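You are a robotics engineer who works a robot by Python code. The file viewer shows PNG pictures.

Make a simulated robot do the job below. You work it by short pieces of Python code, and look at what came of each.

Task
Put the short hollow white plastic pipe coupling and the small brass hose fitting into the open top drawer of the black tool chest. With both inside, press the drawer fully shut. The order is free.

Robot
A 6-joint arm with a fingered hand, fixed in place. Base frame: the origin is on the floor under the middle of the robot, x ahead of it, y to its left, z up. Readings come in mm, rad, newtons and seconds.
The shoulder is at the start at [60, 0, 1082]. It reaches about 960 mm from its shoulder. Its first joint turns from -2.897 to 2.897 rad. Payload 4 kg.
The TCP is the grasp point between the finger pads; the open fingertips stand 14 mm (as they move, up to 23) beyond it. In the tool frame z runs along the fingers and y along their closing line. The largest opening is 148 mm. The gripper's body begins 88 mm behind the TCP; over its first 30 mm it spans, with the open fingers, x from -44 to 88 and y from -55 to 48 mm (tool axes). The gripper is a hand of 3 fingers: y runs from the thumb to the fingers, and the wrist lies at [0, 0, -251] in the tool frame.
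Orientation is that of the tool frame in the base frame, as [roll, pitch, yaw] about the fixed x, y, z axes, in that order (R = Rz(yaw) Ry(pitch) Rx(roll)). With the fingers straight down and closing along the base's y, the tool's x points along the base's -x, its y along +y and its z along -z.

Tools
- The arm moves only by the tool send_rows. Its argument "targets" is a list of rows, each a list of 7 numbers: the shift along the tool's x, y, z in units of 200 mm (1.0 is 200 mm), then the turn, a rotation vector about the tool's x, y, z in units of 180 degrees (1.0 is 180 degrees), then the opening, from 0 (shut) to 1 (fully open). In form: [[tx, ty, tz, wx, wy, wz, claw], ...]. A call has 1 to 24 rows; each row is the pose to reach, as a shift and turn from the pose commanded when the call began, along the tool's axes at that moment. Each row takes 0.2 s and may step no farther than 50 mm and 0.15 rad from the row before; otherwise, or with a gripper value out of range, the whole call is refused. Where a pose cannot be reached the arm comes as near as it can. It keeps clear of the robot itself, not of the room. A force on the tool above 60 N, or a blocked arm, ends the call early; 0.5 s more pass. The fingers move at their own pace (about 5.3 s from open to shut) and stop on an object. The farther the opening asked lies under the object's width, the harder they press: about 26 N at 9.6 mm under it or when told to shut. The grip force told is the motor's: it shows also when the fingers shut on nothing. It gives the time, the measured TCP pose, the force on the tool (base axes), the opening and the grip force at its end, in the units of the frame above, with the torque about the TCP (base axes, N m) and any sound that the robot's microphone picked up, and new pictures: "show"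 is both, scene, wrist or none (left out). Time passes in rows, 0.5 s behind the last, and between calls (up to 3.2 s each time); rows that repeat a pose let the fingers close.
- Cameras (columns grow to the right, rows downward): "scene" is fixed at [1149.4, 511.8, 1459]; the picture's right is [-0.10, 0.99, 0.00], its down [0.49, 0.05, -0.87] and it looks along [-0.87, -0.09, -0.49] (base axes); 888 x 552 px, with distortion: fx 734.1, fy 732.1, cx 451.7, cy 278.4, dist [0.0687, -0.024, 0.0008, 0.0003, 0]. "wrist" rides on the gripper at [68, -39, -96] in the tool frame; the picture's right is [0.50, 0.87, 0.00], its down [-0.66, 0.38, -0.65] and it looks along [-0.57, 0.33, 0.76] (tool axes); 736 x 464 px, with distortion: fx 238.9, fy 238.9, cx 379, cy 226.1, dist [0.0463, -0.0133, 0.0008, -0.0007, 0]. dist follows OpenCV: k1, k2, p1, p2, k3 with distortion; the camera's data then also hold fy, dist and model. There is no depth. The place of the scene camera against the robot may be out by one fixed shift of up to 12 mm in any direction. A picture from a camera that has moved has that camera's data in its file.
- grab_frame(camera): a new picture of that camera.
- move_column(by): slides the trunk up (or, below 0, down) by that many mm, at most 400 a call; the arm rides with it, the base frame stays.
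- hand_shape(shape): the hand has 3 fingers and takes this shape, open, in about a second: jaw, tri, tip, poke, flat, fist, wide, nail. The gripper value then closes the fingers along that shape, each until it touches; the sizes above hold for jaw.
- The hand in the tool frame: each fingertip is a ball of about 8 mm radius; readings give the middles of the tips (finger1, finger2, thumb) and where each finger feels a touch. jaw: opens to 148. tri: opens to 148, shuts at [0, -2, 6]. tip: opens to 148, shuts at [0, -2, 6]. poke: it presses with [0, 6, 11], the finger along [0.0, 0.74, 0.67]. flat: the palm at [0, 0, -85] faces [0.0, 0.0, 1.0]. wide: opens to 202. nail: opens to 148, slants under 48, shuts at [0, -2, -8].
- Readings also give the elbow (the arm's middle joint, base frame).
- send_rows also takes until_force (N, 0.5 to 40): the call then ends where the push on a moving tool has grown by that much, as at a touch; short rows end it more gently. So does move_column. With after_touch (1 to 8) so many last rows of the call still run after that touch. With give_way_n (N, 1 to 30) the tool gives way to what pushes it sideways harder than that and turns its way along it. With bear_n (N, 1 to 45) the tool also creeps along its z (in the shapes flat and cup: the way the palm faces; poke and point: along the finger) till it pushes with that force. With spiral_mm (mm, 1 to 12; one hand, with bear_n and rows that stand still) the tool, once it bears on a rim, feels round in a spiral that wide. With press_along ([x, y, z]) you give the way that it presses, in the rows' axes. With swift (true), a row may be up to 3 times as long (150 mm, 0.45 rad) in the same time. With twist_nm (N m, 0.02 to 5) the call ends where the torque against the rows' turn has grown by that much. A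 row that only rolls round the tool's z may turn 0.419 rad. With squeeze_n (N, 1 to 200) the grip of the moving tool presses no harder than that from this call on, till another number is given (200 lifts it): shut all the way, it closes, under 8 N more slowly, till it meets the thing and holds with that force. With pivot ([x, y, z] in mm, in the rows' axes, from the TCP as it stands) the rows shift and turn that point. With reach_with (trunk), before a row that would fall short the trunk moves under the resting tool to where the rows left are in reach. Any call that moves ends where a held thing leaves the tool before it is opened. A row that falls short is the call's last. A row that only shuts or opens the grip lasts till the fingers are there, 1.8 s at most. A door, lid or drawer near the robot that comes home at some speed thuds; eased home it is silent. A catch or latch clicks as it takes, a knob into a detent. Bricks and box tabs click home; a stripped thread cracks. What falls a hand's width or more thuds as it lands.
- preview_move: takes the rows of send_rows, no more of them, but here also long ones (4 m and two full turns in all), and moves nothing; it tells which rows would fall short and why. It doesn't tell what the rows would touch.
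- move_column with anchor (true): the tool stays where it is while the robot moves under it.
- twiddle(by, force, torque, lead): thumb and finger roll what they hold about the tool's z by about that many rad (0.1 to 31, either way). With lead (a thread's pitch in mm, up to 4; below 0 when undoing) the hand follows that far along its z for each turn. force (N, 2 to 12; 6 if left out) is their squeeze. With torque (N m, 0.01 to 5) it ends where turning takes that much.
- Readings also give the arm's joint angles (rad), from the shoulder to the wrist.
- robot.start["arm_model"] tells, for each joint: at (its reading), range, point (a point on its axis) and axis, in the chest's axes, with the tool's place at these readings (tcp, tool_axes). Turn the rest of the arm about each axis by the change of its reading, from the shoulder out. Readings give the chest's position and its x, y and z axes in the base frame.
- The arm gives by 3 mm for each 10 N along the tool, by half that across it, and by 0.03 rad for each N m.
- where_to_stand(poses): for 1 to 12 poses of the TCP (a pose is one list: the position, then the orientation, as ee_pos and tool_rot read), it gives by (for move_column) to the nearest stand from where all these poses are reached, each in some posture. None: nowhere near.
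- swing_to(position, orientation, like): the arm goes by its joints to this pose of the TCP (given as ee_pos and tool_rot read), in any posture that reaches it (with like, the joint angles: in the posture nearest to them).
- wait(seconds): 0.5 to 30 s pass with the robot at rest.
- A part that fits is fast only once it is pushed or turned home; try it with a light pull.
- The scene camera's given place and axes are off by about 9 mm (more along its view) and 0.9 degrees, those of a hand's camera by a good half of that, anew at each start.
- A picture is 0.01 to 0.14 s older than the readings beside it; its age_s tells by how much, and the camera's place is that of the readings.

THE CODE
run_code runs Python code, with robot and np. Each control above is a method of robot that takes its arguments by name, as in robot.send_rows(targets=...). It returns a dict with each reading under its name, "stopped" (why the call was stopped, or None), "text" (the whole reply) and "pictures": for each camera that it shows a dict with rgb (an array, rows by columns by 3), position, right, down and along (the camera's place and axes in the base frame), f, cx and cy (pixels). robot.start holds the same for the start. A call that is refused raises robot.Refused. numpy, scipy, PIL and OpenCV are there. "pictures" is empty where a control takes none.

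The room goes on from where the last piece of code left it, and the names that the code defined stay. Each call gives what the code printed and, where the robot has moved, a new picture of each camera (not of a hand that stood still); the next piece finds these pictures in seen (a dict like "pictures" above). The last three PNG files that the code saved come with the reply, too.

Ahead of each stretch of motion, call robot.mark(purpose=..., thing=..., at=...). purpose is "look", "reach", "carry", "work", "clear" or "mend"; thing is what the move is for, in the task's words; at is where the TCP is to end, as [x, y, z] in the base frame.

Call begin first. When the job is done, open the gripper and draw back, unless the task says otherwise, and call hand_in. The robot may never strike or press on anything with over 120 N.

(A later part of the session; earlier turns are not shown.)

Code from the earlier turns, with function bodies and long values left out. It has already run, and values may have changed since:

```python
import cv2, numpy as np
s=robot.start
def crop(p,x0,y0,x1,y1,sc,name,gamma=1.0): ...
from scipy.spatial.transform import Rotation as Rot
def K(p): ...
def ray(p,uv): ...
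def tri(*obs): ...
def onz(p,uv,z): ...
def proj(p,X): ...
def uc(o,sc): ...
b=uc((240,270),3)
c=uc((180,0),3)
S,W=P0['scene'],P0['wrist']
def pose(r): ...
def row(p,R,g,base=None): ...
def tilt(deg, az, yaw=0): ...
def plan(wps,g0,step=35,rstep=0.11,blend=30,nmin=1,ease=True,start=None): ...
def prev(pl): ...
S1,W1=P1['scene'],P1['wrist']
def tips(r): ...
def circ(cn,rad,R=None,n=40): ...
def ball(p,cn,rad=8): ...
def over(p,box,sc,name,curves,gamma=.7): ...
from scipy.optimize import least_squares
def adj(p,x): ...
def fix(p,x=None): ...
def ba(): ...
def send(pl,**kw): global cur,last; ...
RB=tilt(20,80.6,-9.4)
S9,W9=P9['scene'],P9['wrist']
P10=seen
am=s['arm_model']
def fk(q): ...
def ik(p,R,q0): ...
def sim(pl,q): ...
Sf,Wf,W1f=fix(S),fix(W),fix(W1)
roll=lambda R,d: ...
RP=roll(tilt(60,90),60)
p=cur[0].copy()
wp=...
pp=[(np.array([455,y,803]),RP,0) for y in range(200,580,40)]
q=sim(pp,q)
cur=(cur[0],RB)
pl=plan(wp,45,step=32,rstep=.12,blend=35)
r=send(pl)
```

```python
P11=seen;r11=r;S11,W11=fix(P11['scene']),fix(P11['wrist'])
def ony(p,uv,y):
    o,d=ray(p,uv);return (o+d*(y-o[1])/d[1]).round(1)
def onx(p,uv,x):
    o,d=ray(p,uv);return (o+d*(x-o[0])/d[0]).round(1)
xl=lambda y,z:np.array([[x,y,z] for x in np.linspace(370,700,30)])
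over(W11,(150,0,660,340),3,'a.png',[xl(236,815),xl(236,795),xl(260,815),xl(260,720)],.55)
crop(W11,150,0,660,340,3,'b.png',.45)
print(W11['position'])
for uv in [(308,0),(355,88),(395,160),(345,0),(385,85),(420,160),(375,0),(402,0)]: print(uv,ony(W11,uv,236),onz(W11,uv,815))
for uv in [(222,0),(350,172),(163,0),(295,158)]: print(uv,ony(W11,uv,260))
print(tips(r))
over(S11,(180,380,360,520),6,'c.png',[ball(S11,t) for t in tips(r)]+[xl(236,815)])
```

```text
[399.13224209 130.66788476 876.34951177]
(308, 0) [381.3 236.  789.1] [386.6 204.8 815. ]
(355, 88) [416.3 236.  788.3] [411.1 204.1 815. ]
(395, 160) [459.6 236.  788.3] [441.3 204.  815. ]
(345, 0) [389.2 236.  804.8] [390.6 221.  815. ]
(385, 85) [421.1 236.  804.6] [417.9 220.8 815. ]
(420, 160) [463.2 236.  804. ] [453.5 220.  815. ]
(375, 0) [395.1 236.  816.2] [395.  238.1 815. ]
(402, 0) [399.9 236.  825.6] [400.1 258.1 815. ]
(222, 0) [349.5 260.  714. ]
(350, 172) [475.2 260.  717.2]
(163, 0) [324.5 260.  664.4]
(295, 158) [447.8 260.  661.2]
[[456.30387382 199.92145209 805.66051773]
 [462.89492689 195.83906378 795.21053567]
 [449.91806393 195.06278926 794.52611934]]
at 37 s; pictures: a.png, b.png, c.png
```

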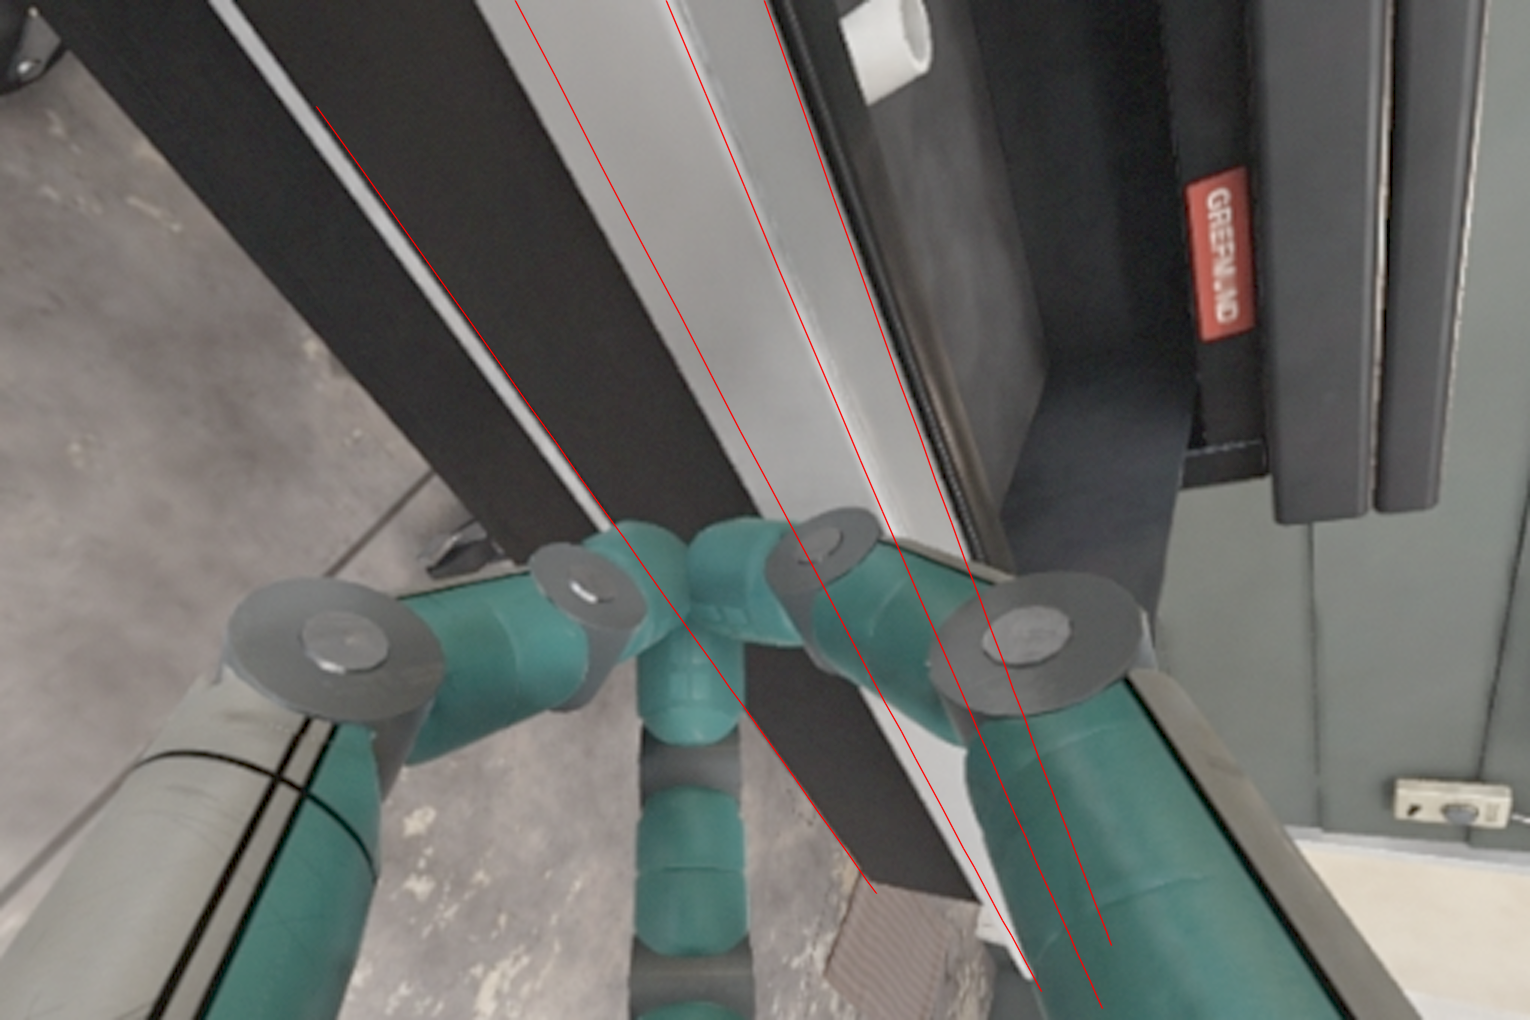

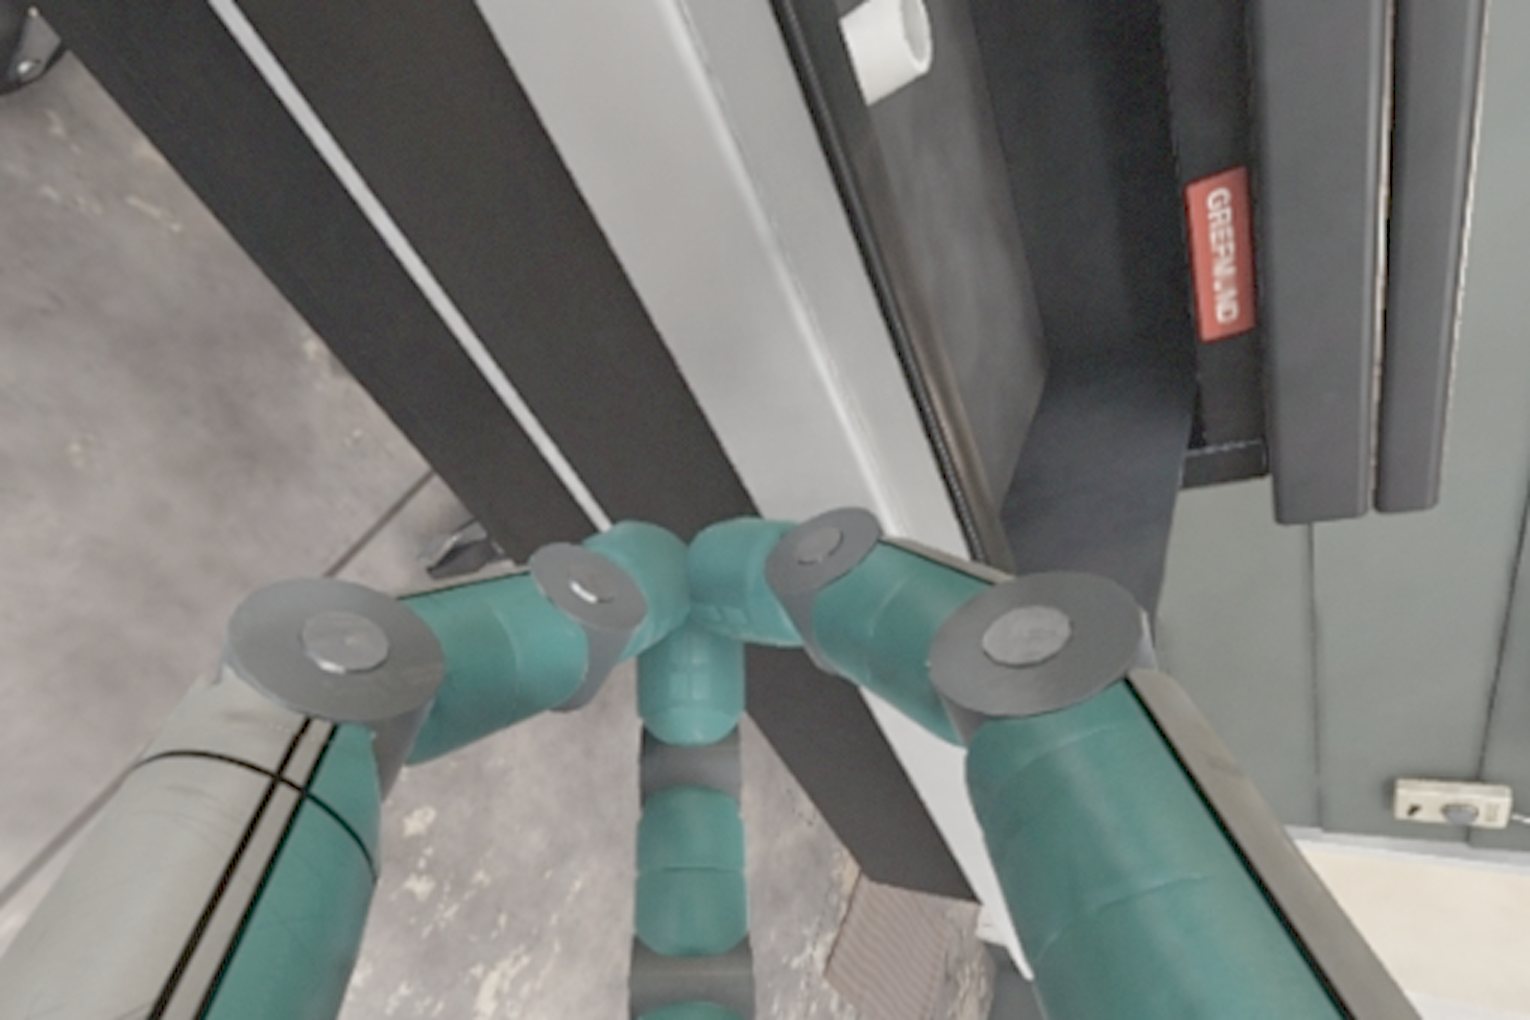

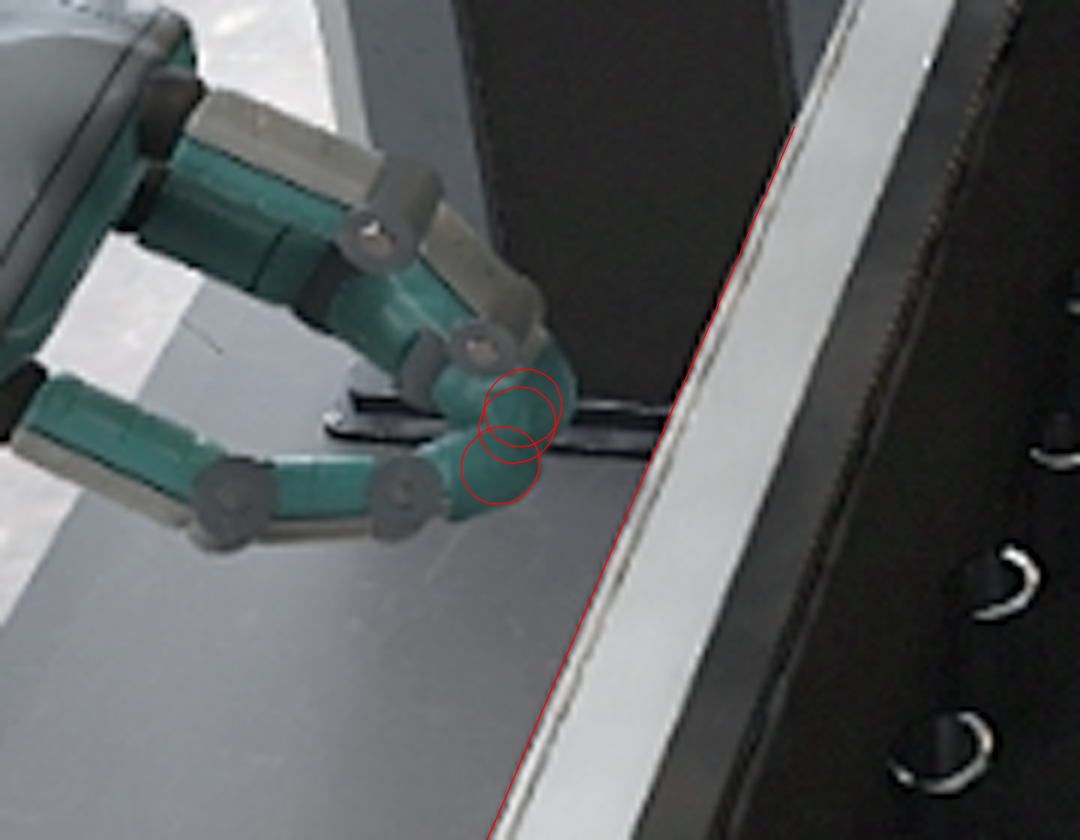

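```python
cur=(cur[0],RP)
ys=[200,209,215,221,228,237,249,263]+[263+15*i for i in range(1,14)]+[469,477,482]
pl=[(np.array([456,y,799 if i else 800]),RP,0) for i,y in enumerate(ys)]
robot.mark(purpose='work',thing='top drawer',at=[456,518,799])
r=send(pl)
```

```text
clock: 42.3
ee_pos: [455.3, 482.4, 800.2]
tool_rot: [2.427, -0.844, 2.433]
force: [-1.2, -3.1, 0.7]
torque: [0.02, 0.01, 0.02]
finger_gap: 1.3
grip_force: 3.5
shape: jaw
fingertips: [[6.7, 1.5, 5.5], [-6.8, 3.2, 6.3], [0.1, -9.2, 5.5]]
joint angles: [-0.59, 1.112, 0.0, 1.801, 1.731, 1.091, -2.155]
elbow: [367.4, 204.1, 1222.9]
joints allow a turn about the tool's z of: [5.061, -0.873]
trunk travel left (down, up): [-513.0, 77.0]
chest position: [0.0, 1.2, 1083.2]
at 42 s; pictures: scene, wrist
```

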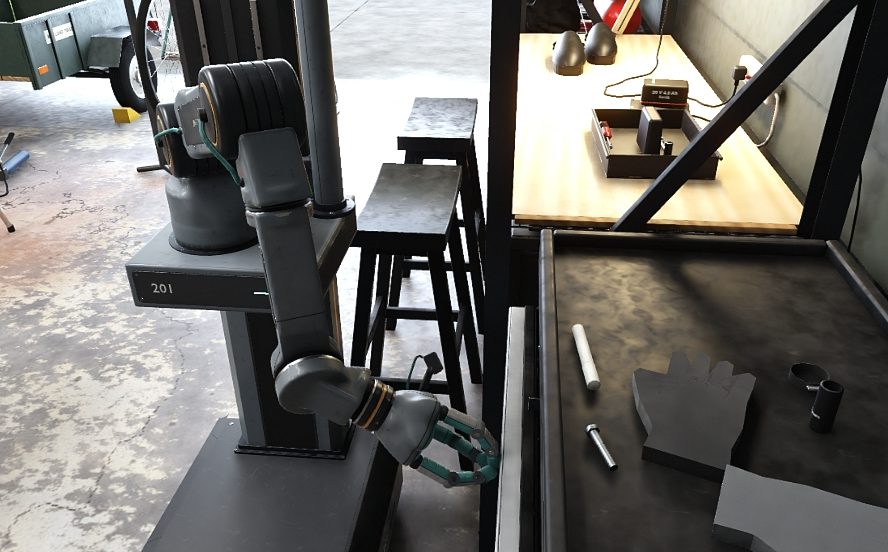

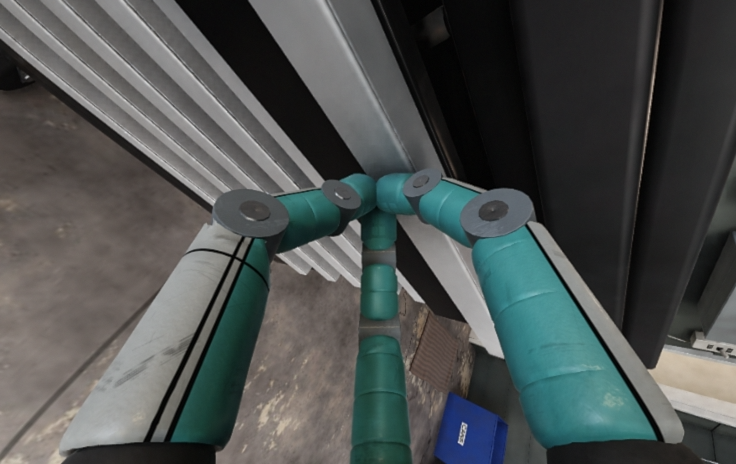

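```python
P12=seen;r12=r
cur=(cur[0],RP);p=cur[0].copy()
pl=[(p+[0,d,0],RP,0) for d in np.r_[4,8,12,16,20,np.arange(23,56,2.5)]]
r=send(pl,until_force=18)
```

```text
clock: 46.4
ee_pos: [454.4, 523.2, 800.8]
tool_rot: [2.433, -0.844, 2.423]
force: [-0.1, -5.7, -0.5]
torque: [0.0, -0.01, -0.03]
finger_gap: 5.2
grip_force: 13.7
shape: jaw
fingertips: [[5.0, 1.3, 1.5], [-6.1, 2.0, 5.5], [-0.3, -8.4, 4.0]]
joint angles: [-0.66, 1.131, 0.0, 1.712, 1.778, 1.028, -2.065]
elbow: [353.0, 227.9, 1215.3]
joints allow a turn about the tool's z of: [5.061, -0.873]
trunk travel left (down, up): [-513.0, 77.0]
chest position: [0.1, 1.1, 1083.2]
heard: click
stopped in row 18: the force on the tool changed by as much as was asked; the commanded pose now lies on the row's line, as far along as the tool got
at 46 s; pictures: scene, wrist
```

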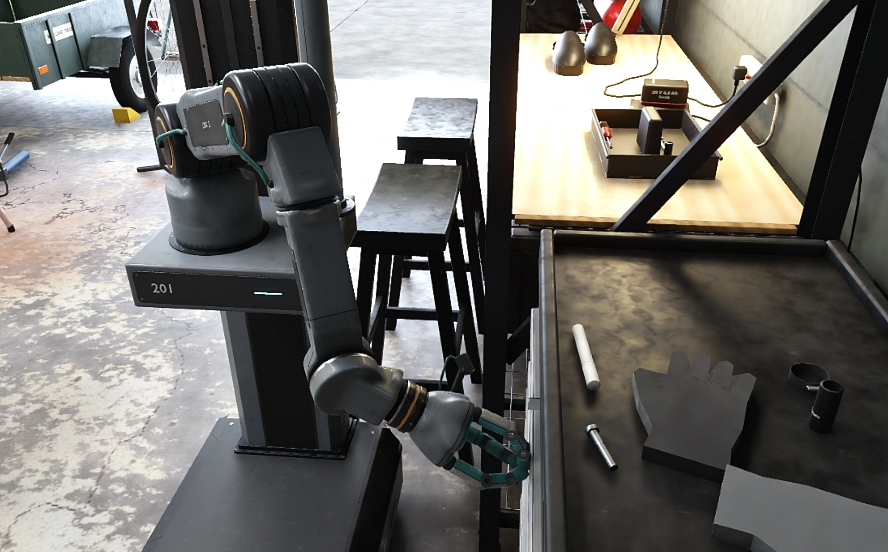

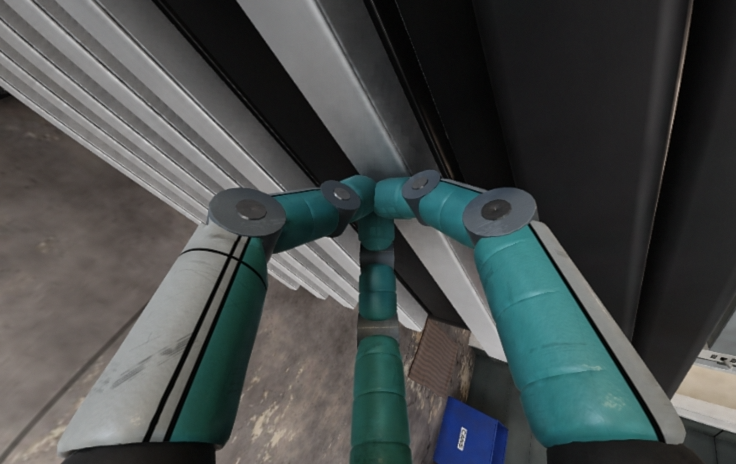

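```python
P13=seen;r13=r;S13,W13=fix(P13['scene']),fix(P13['wrist'])
crop(S13,490,290,580,420,8,'a.png',.6)
crop(S13,490,450,580,552,9,'b.png',.6)
crop(W13,0,0,620,400,2.5,'c.png',.5)
print(onz(S13,(531,310),815),onz(S13,(533,550),815))
for z in (815,700,600,500,400,300,200): print(z,proj(S13,[98,535,z]).round(1))
```

```text
[105.3 533.7 815. ] [592.8 540.9 815. ]
815 [[531.8 307.7]]
700 [[528.9 363.8]]
600 [[526.5 408.9]]
500 [[524.4 450.9]]
400 [[522.4 490.2]]
300 [[520.6 527.1]]
200 [[518.9 561.8]]
at 46 s; pictures: a.png, b.png, c.png
```

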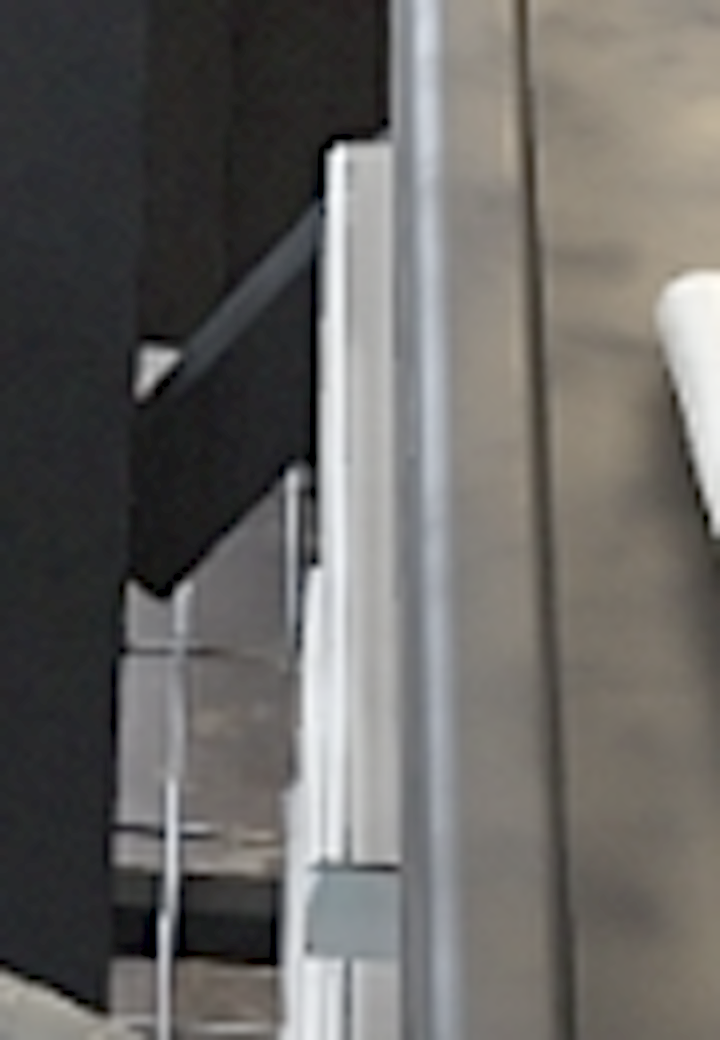

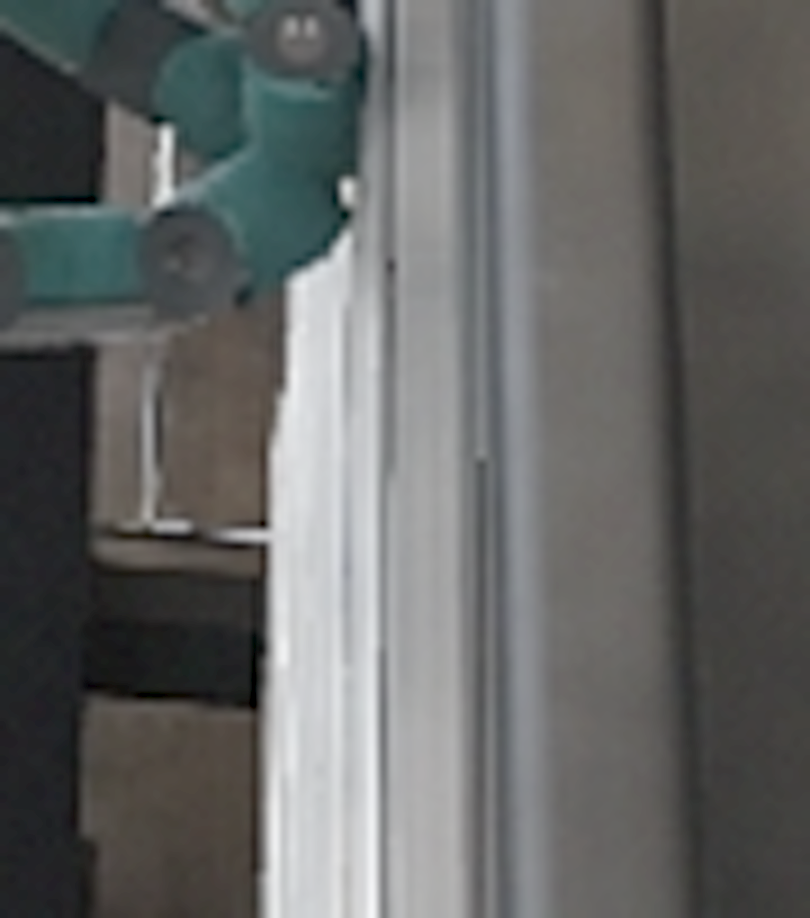

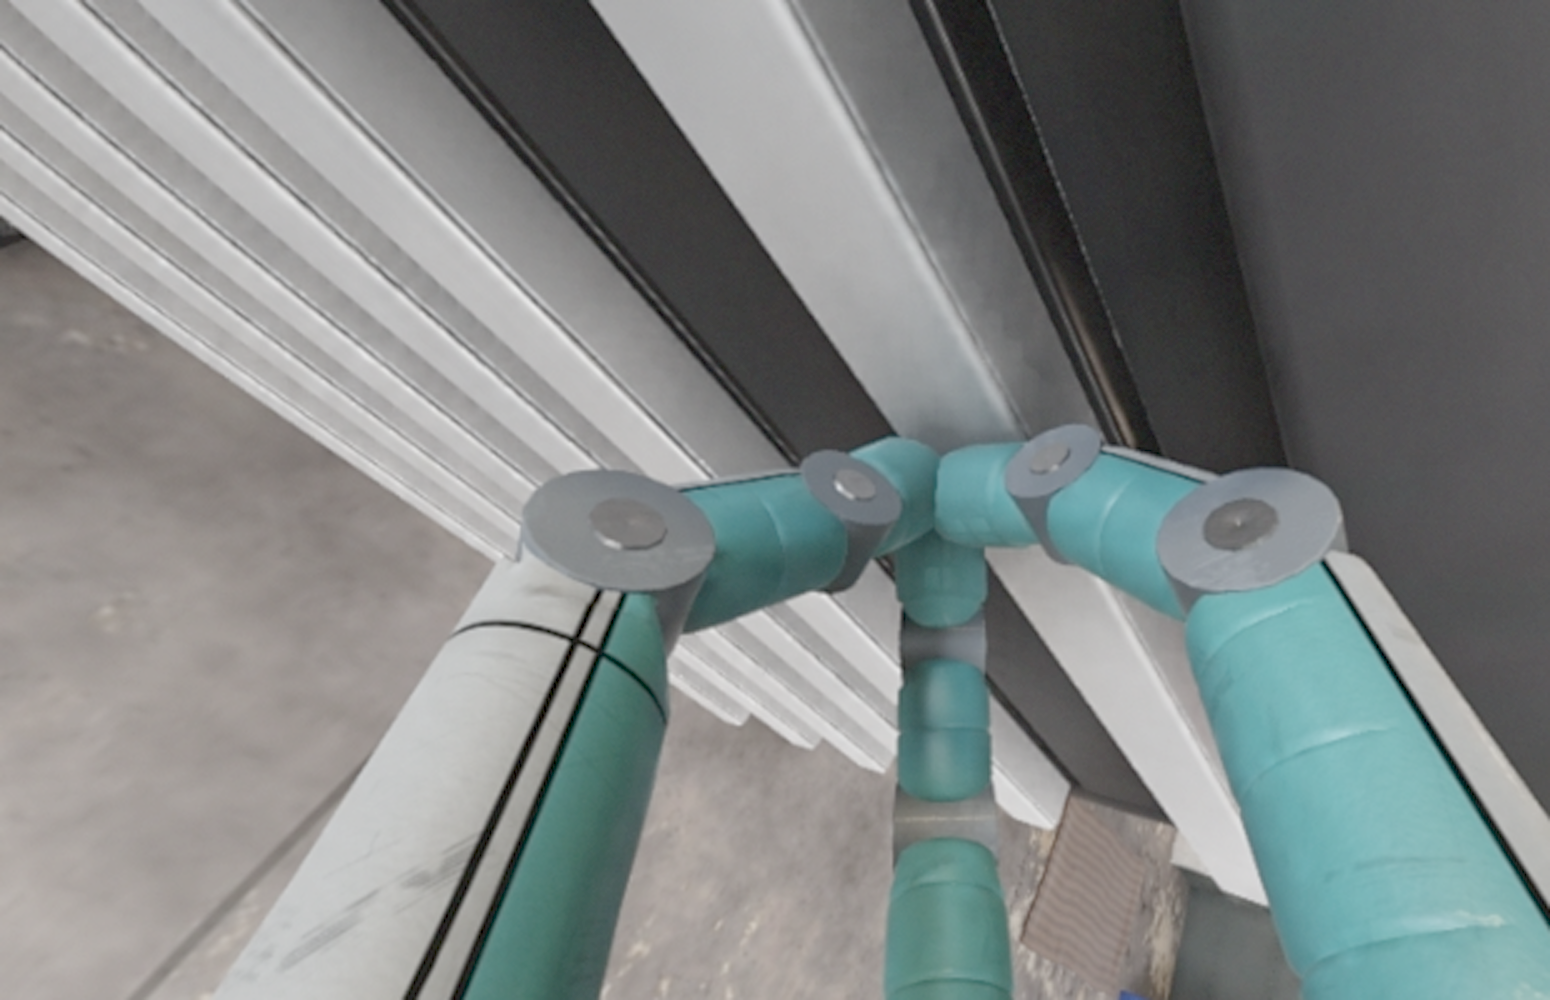

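```python
cur=(cur[0],RP);p=cur[0].copy()
end=p+[0,-160,60]
pl=plan([(p+[0,-25,5],RP,0),(end,RP,148)],0,step=20,blend=15)
robot.mark(purpose='clear',thing='top drawer',at=end.tolist())
r=send(pl)
```

```text
clock: 49.2
ee_pos: [453.6, 364.3, 860.9]
tool_rot: [2.427, -0.851, 2.431]
force: [-0.1, -0.8, 0.2]
torque: [0.01, -0.02, -0.01]
finger_gap: 143.8
grip_force: 0.0
shape: jaw
fingertips: [[70.9, 41.0, 6.6], [-71.5, 41.6, 5.4], [0.2, -82.2, 6.1]]
joint angles: [-0.356, 0.923, 0.0, 2.068, 1.517, 1.178, -2.248]
elbow: [374.2, 116.9, 1288.9]
joints allow a turn about the tool's z of: [5.236, -0.698]
trunk travel left (down, up): [-513.0, 77.0]
chest position: [0.1, 0.9, 1083.2]
at 49 s; pictures: scene, wrist
```

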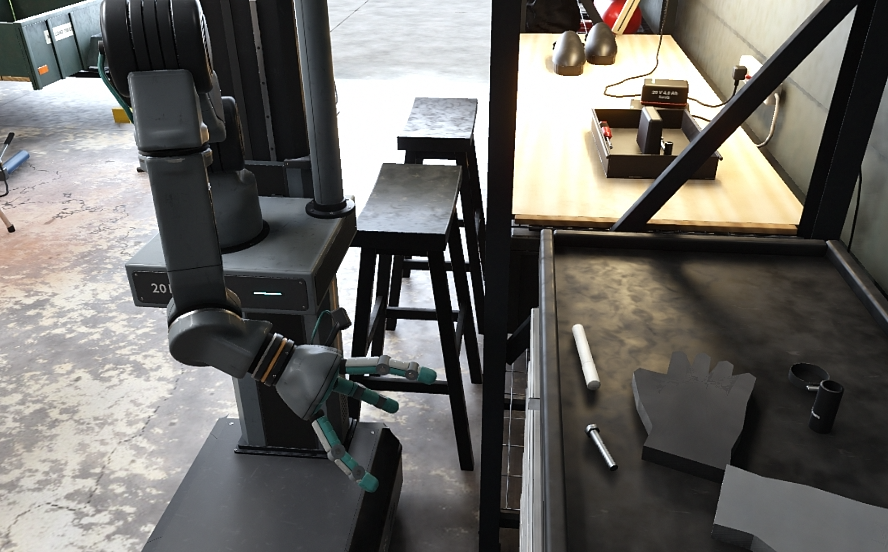

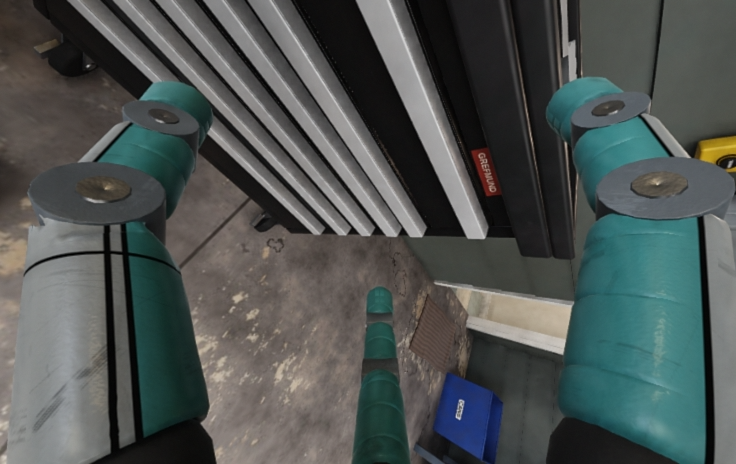

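```python
crop(seen['scene'],490,290,580,420,8,'a.png',.6)
crop(seen['wrist'],290,130,590,280,5,'b.png',.5)
```

```text
at 49 s; pictures: a.png, b.png
```

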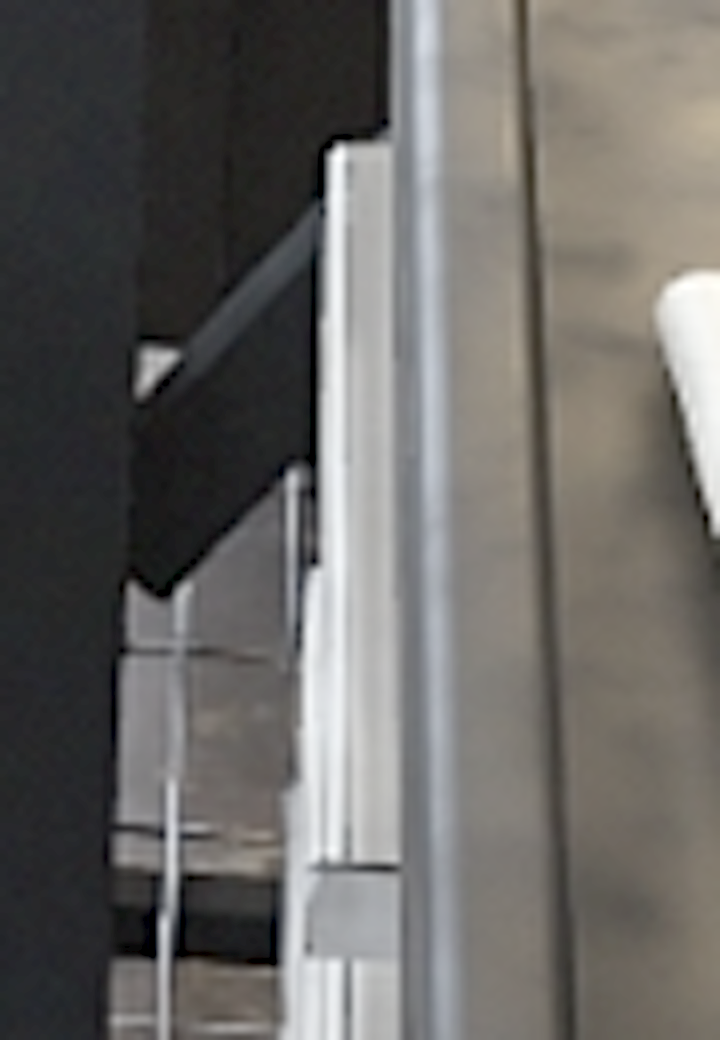

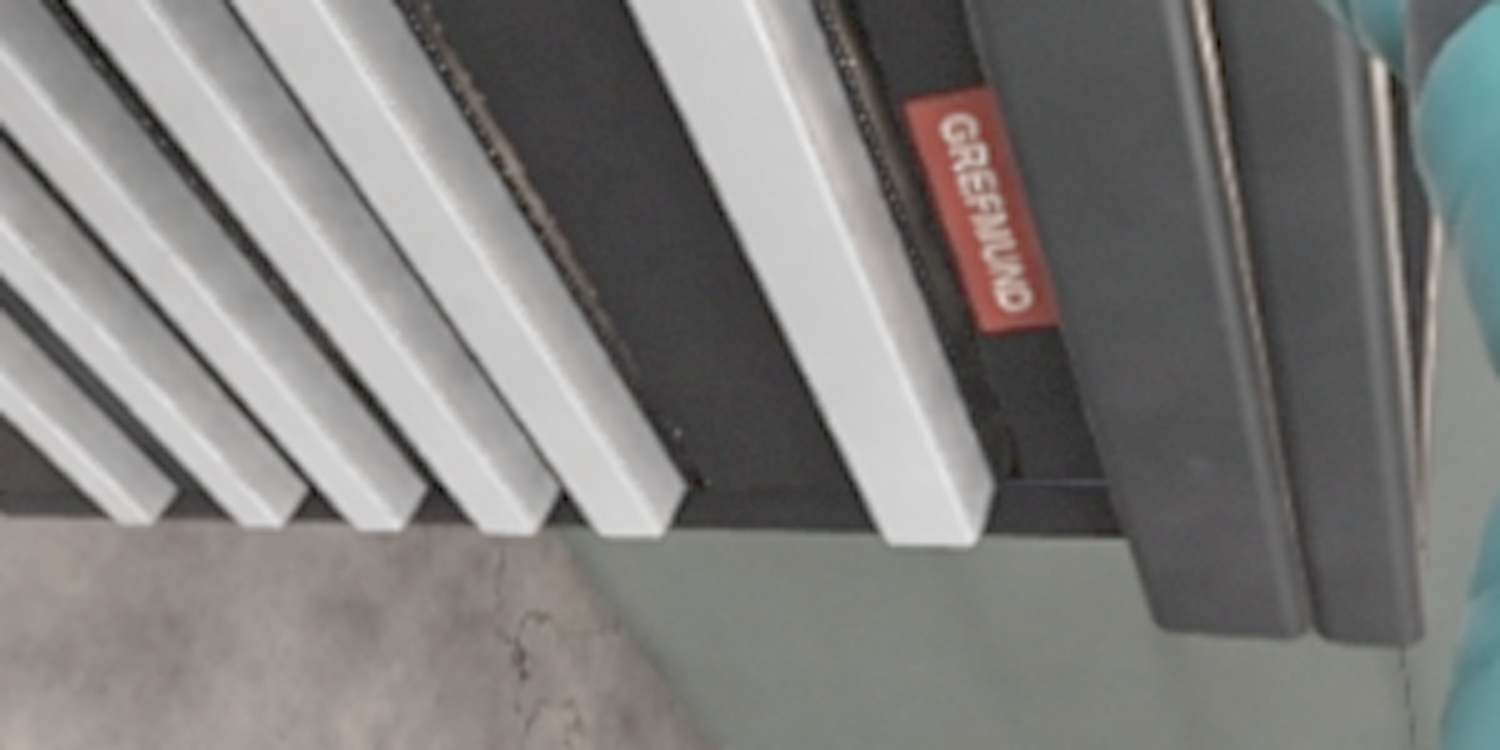

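Request:
hand_in()

```text
Handed in.
```

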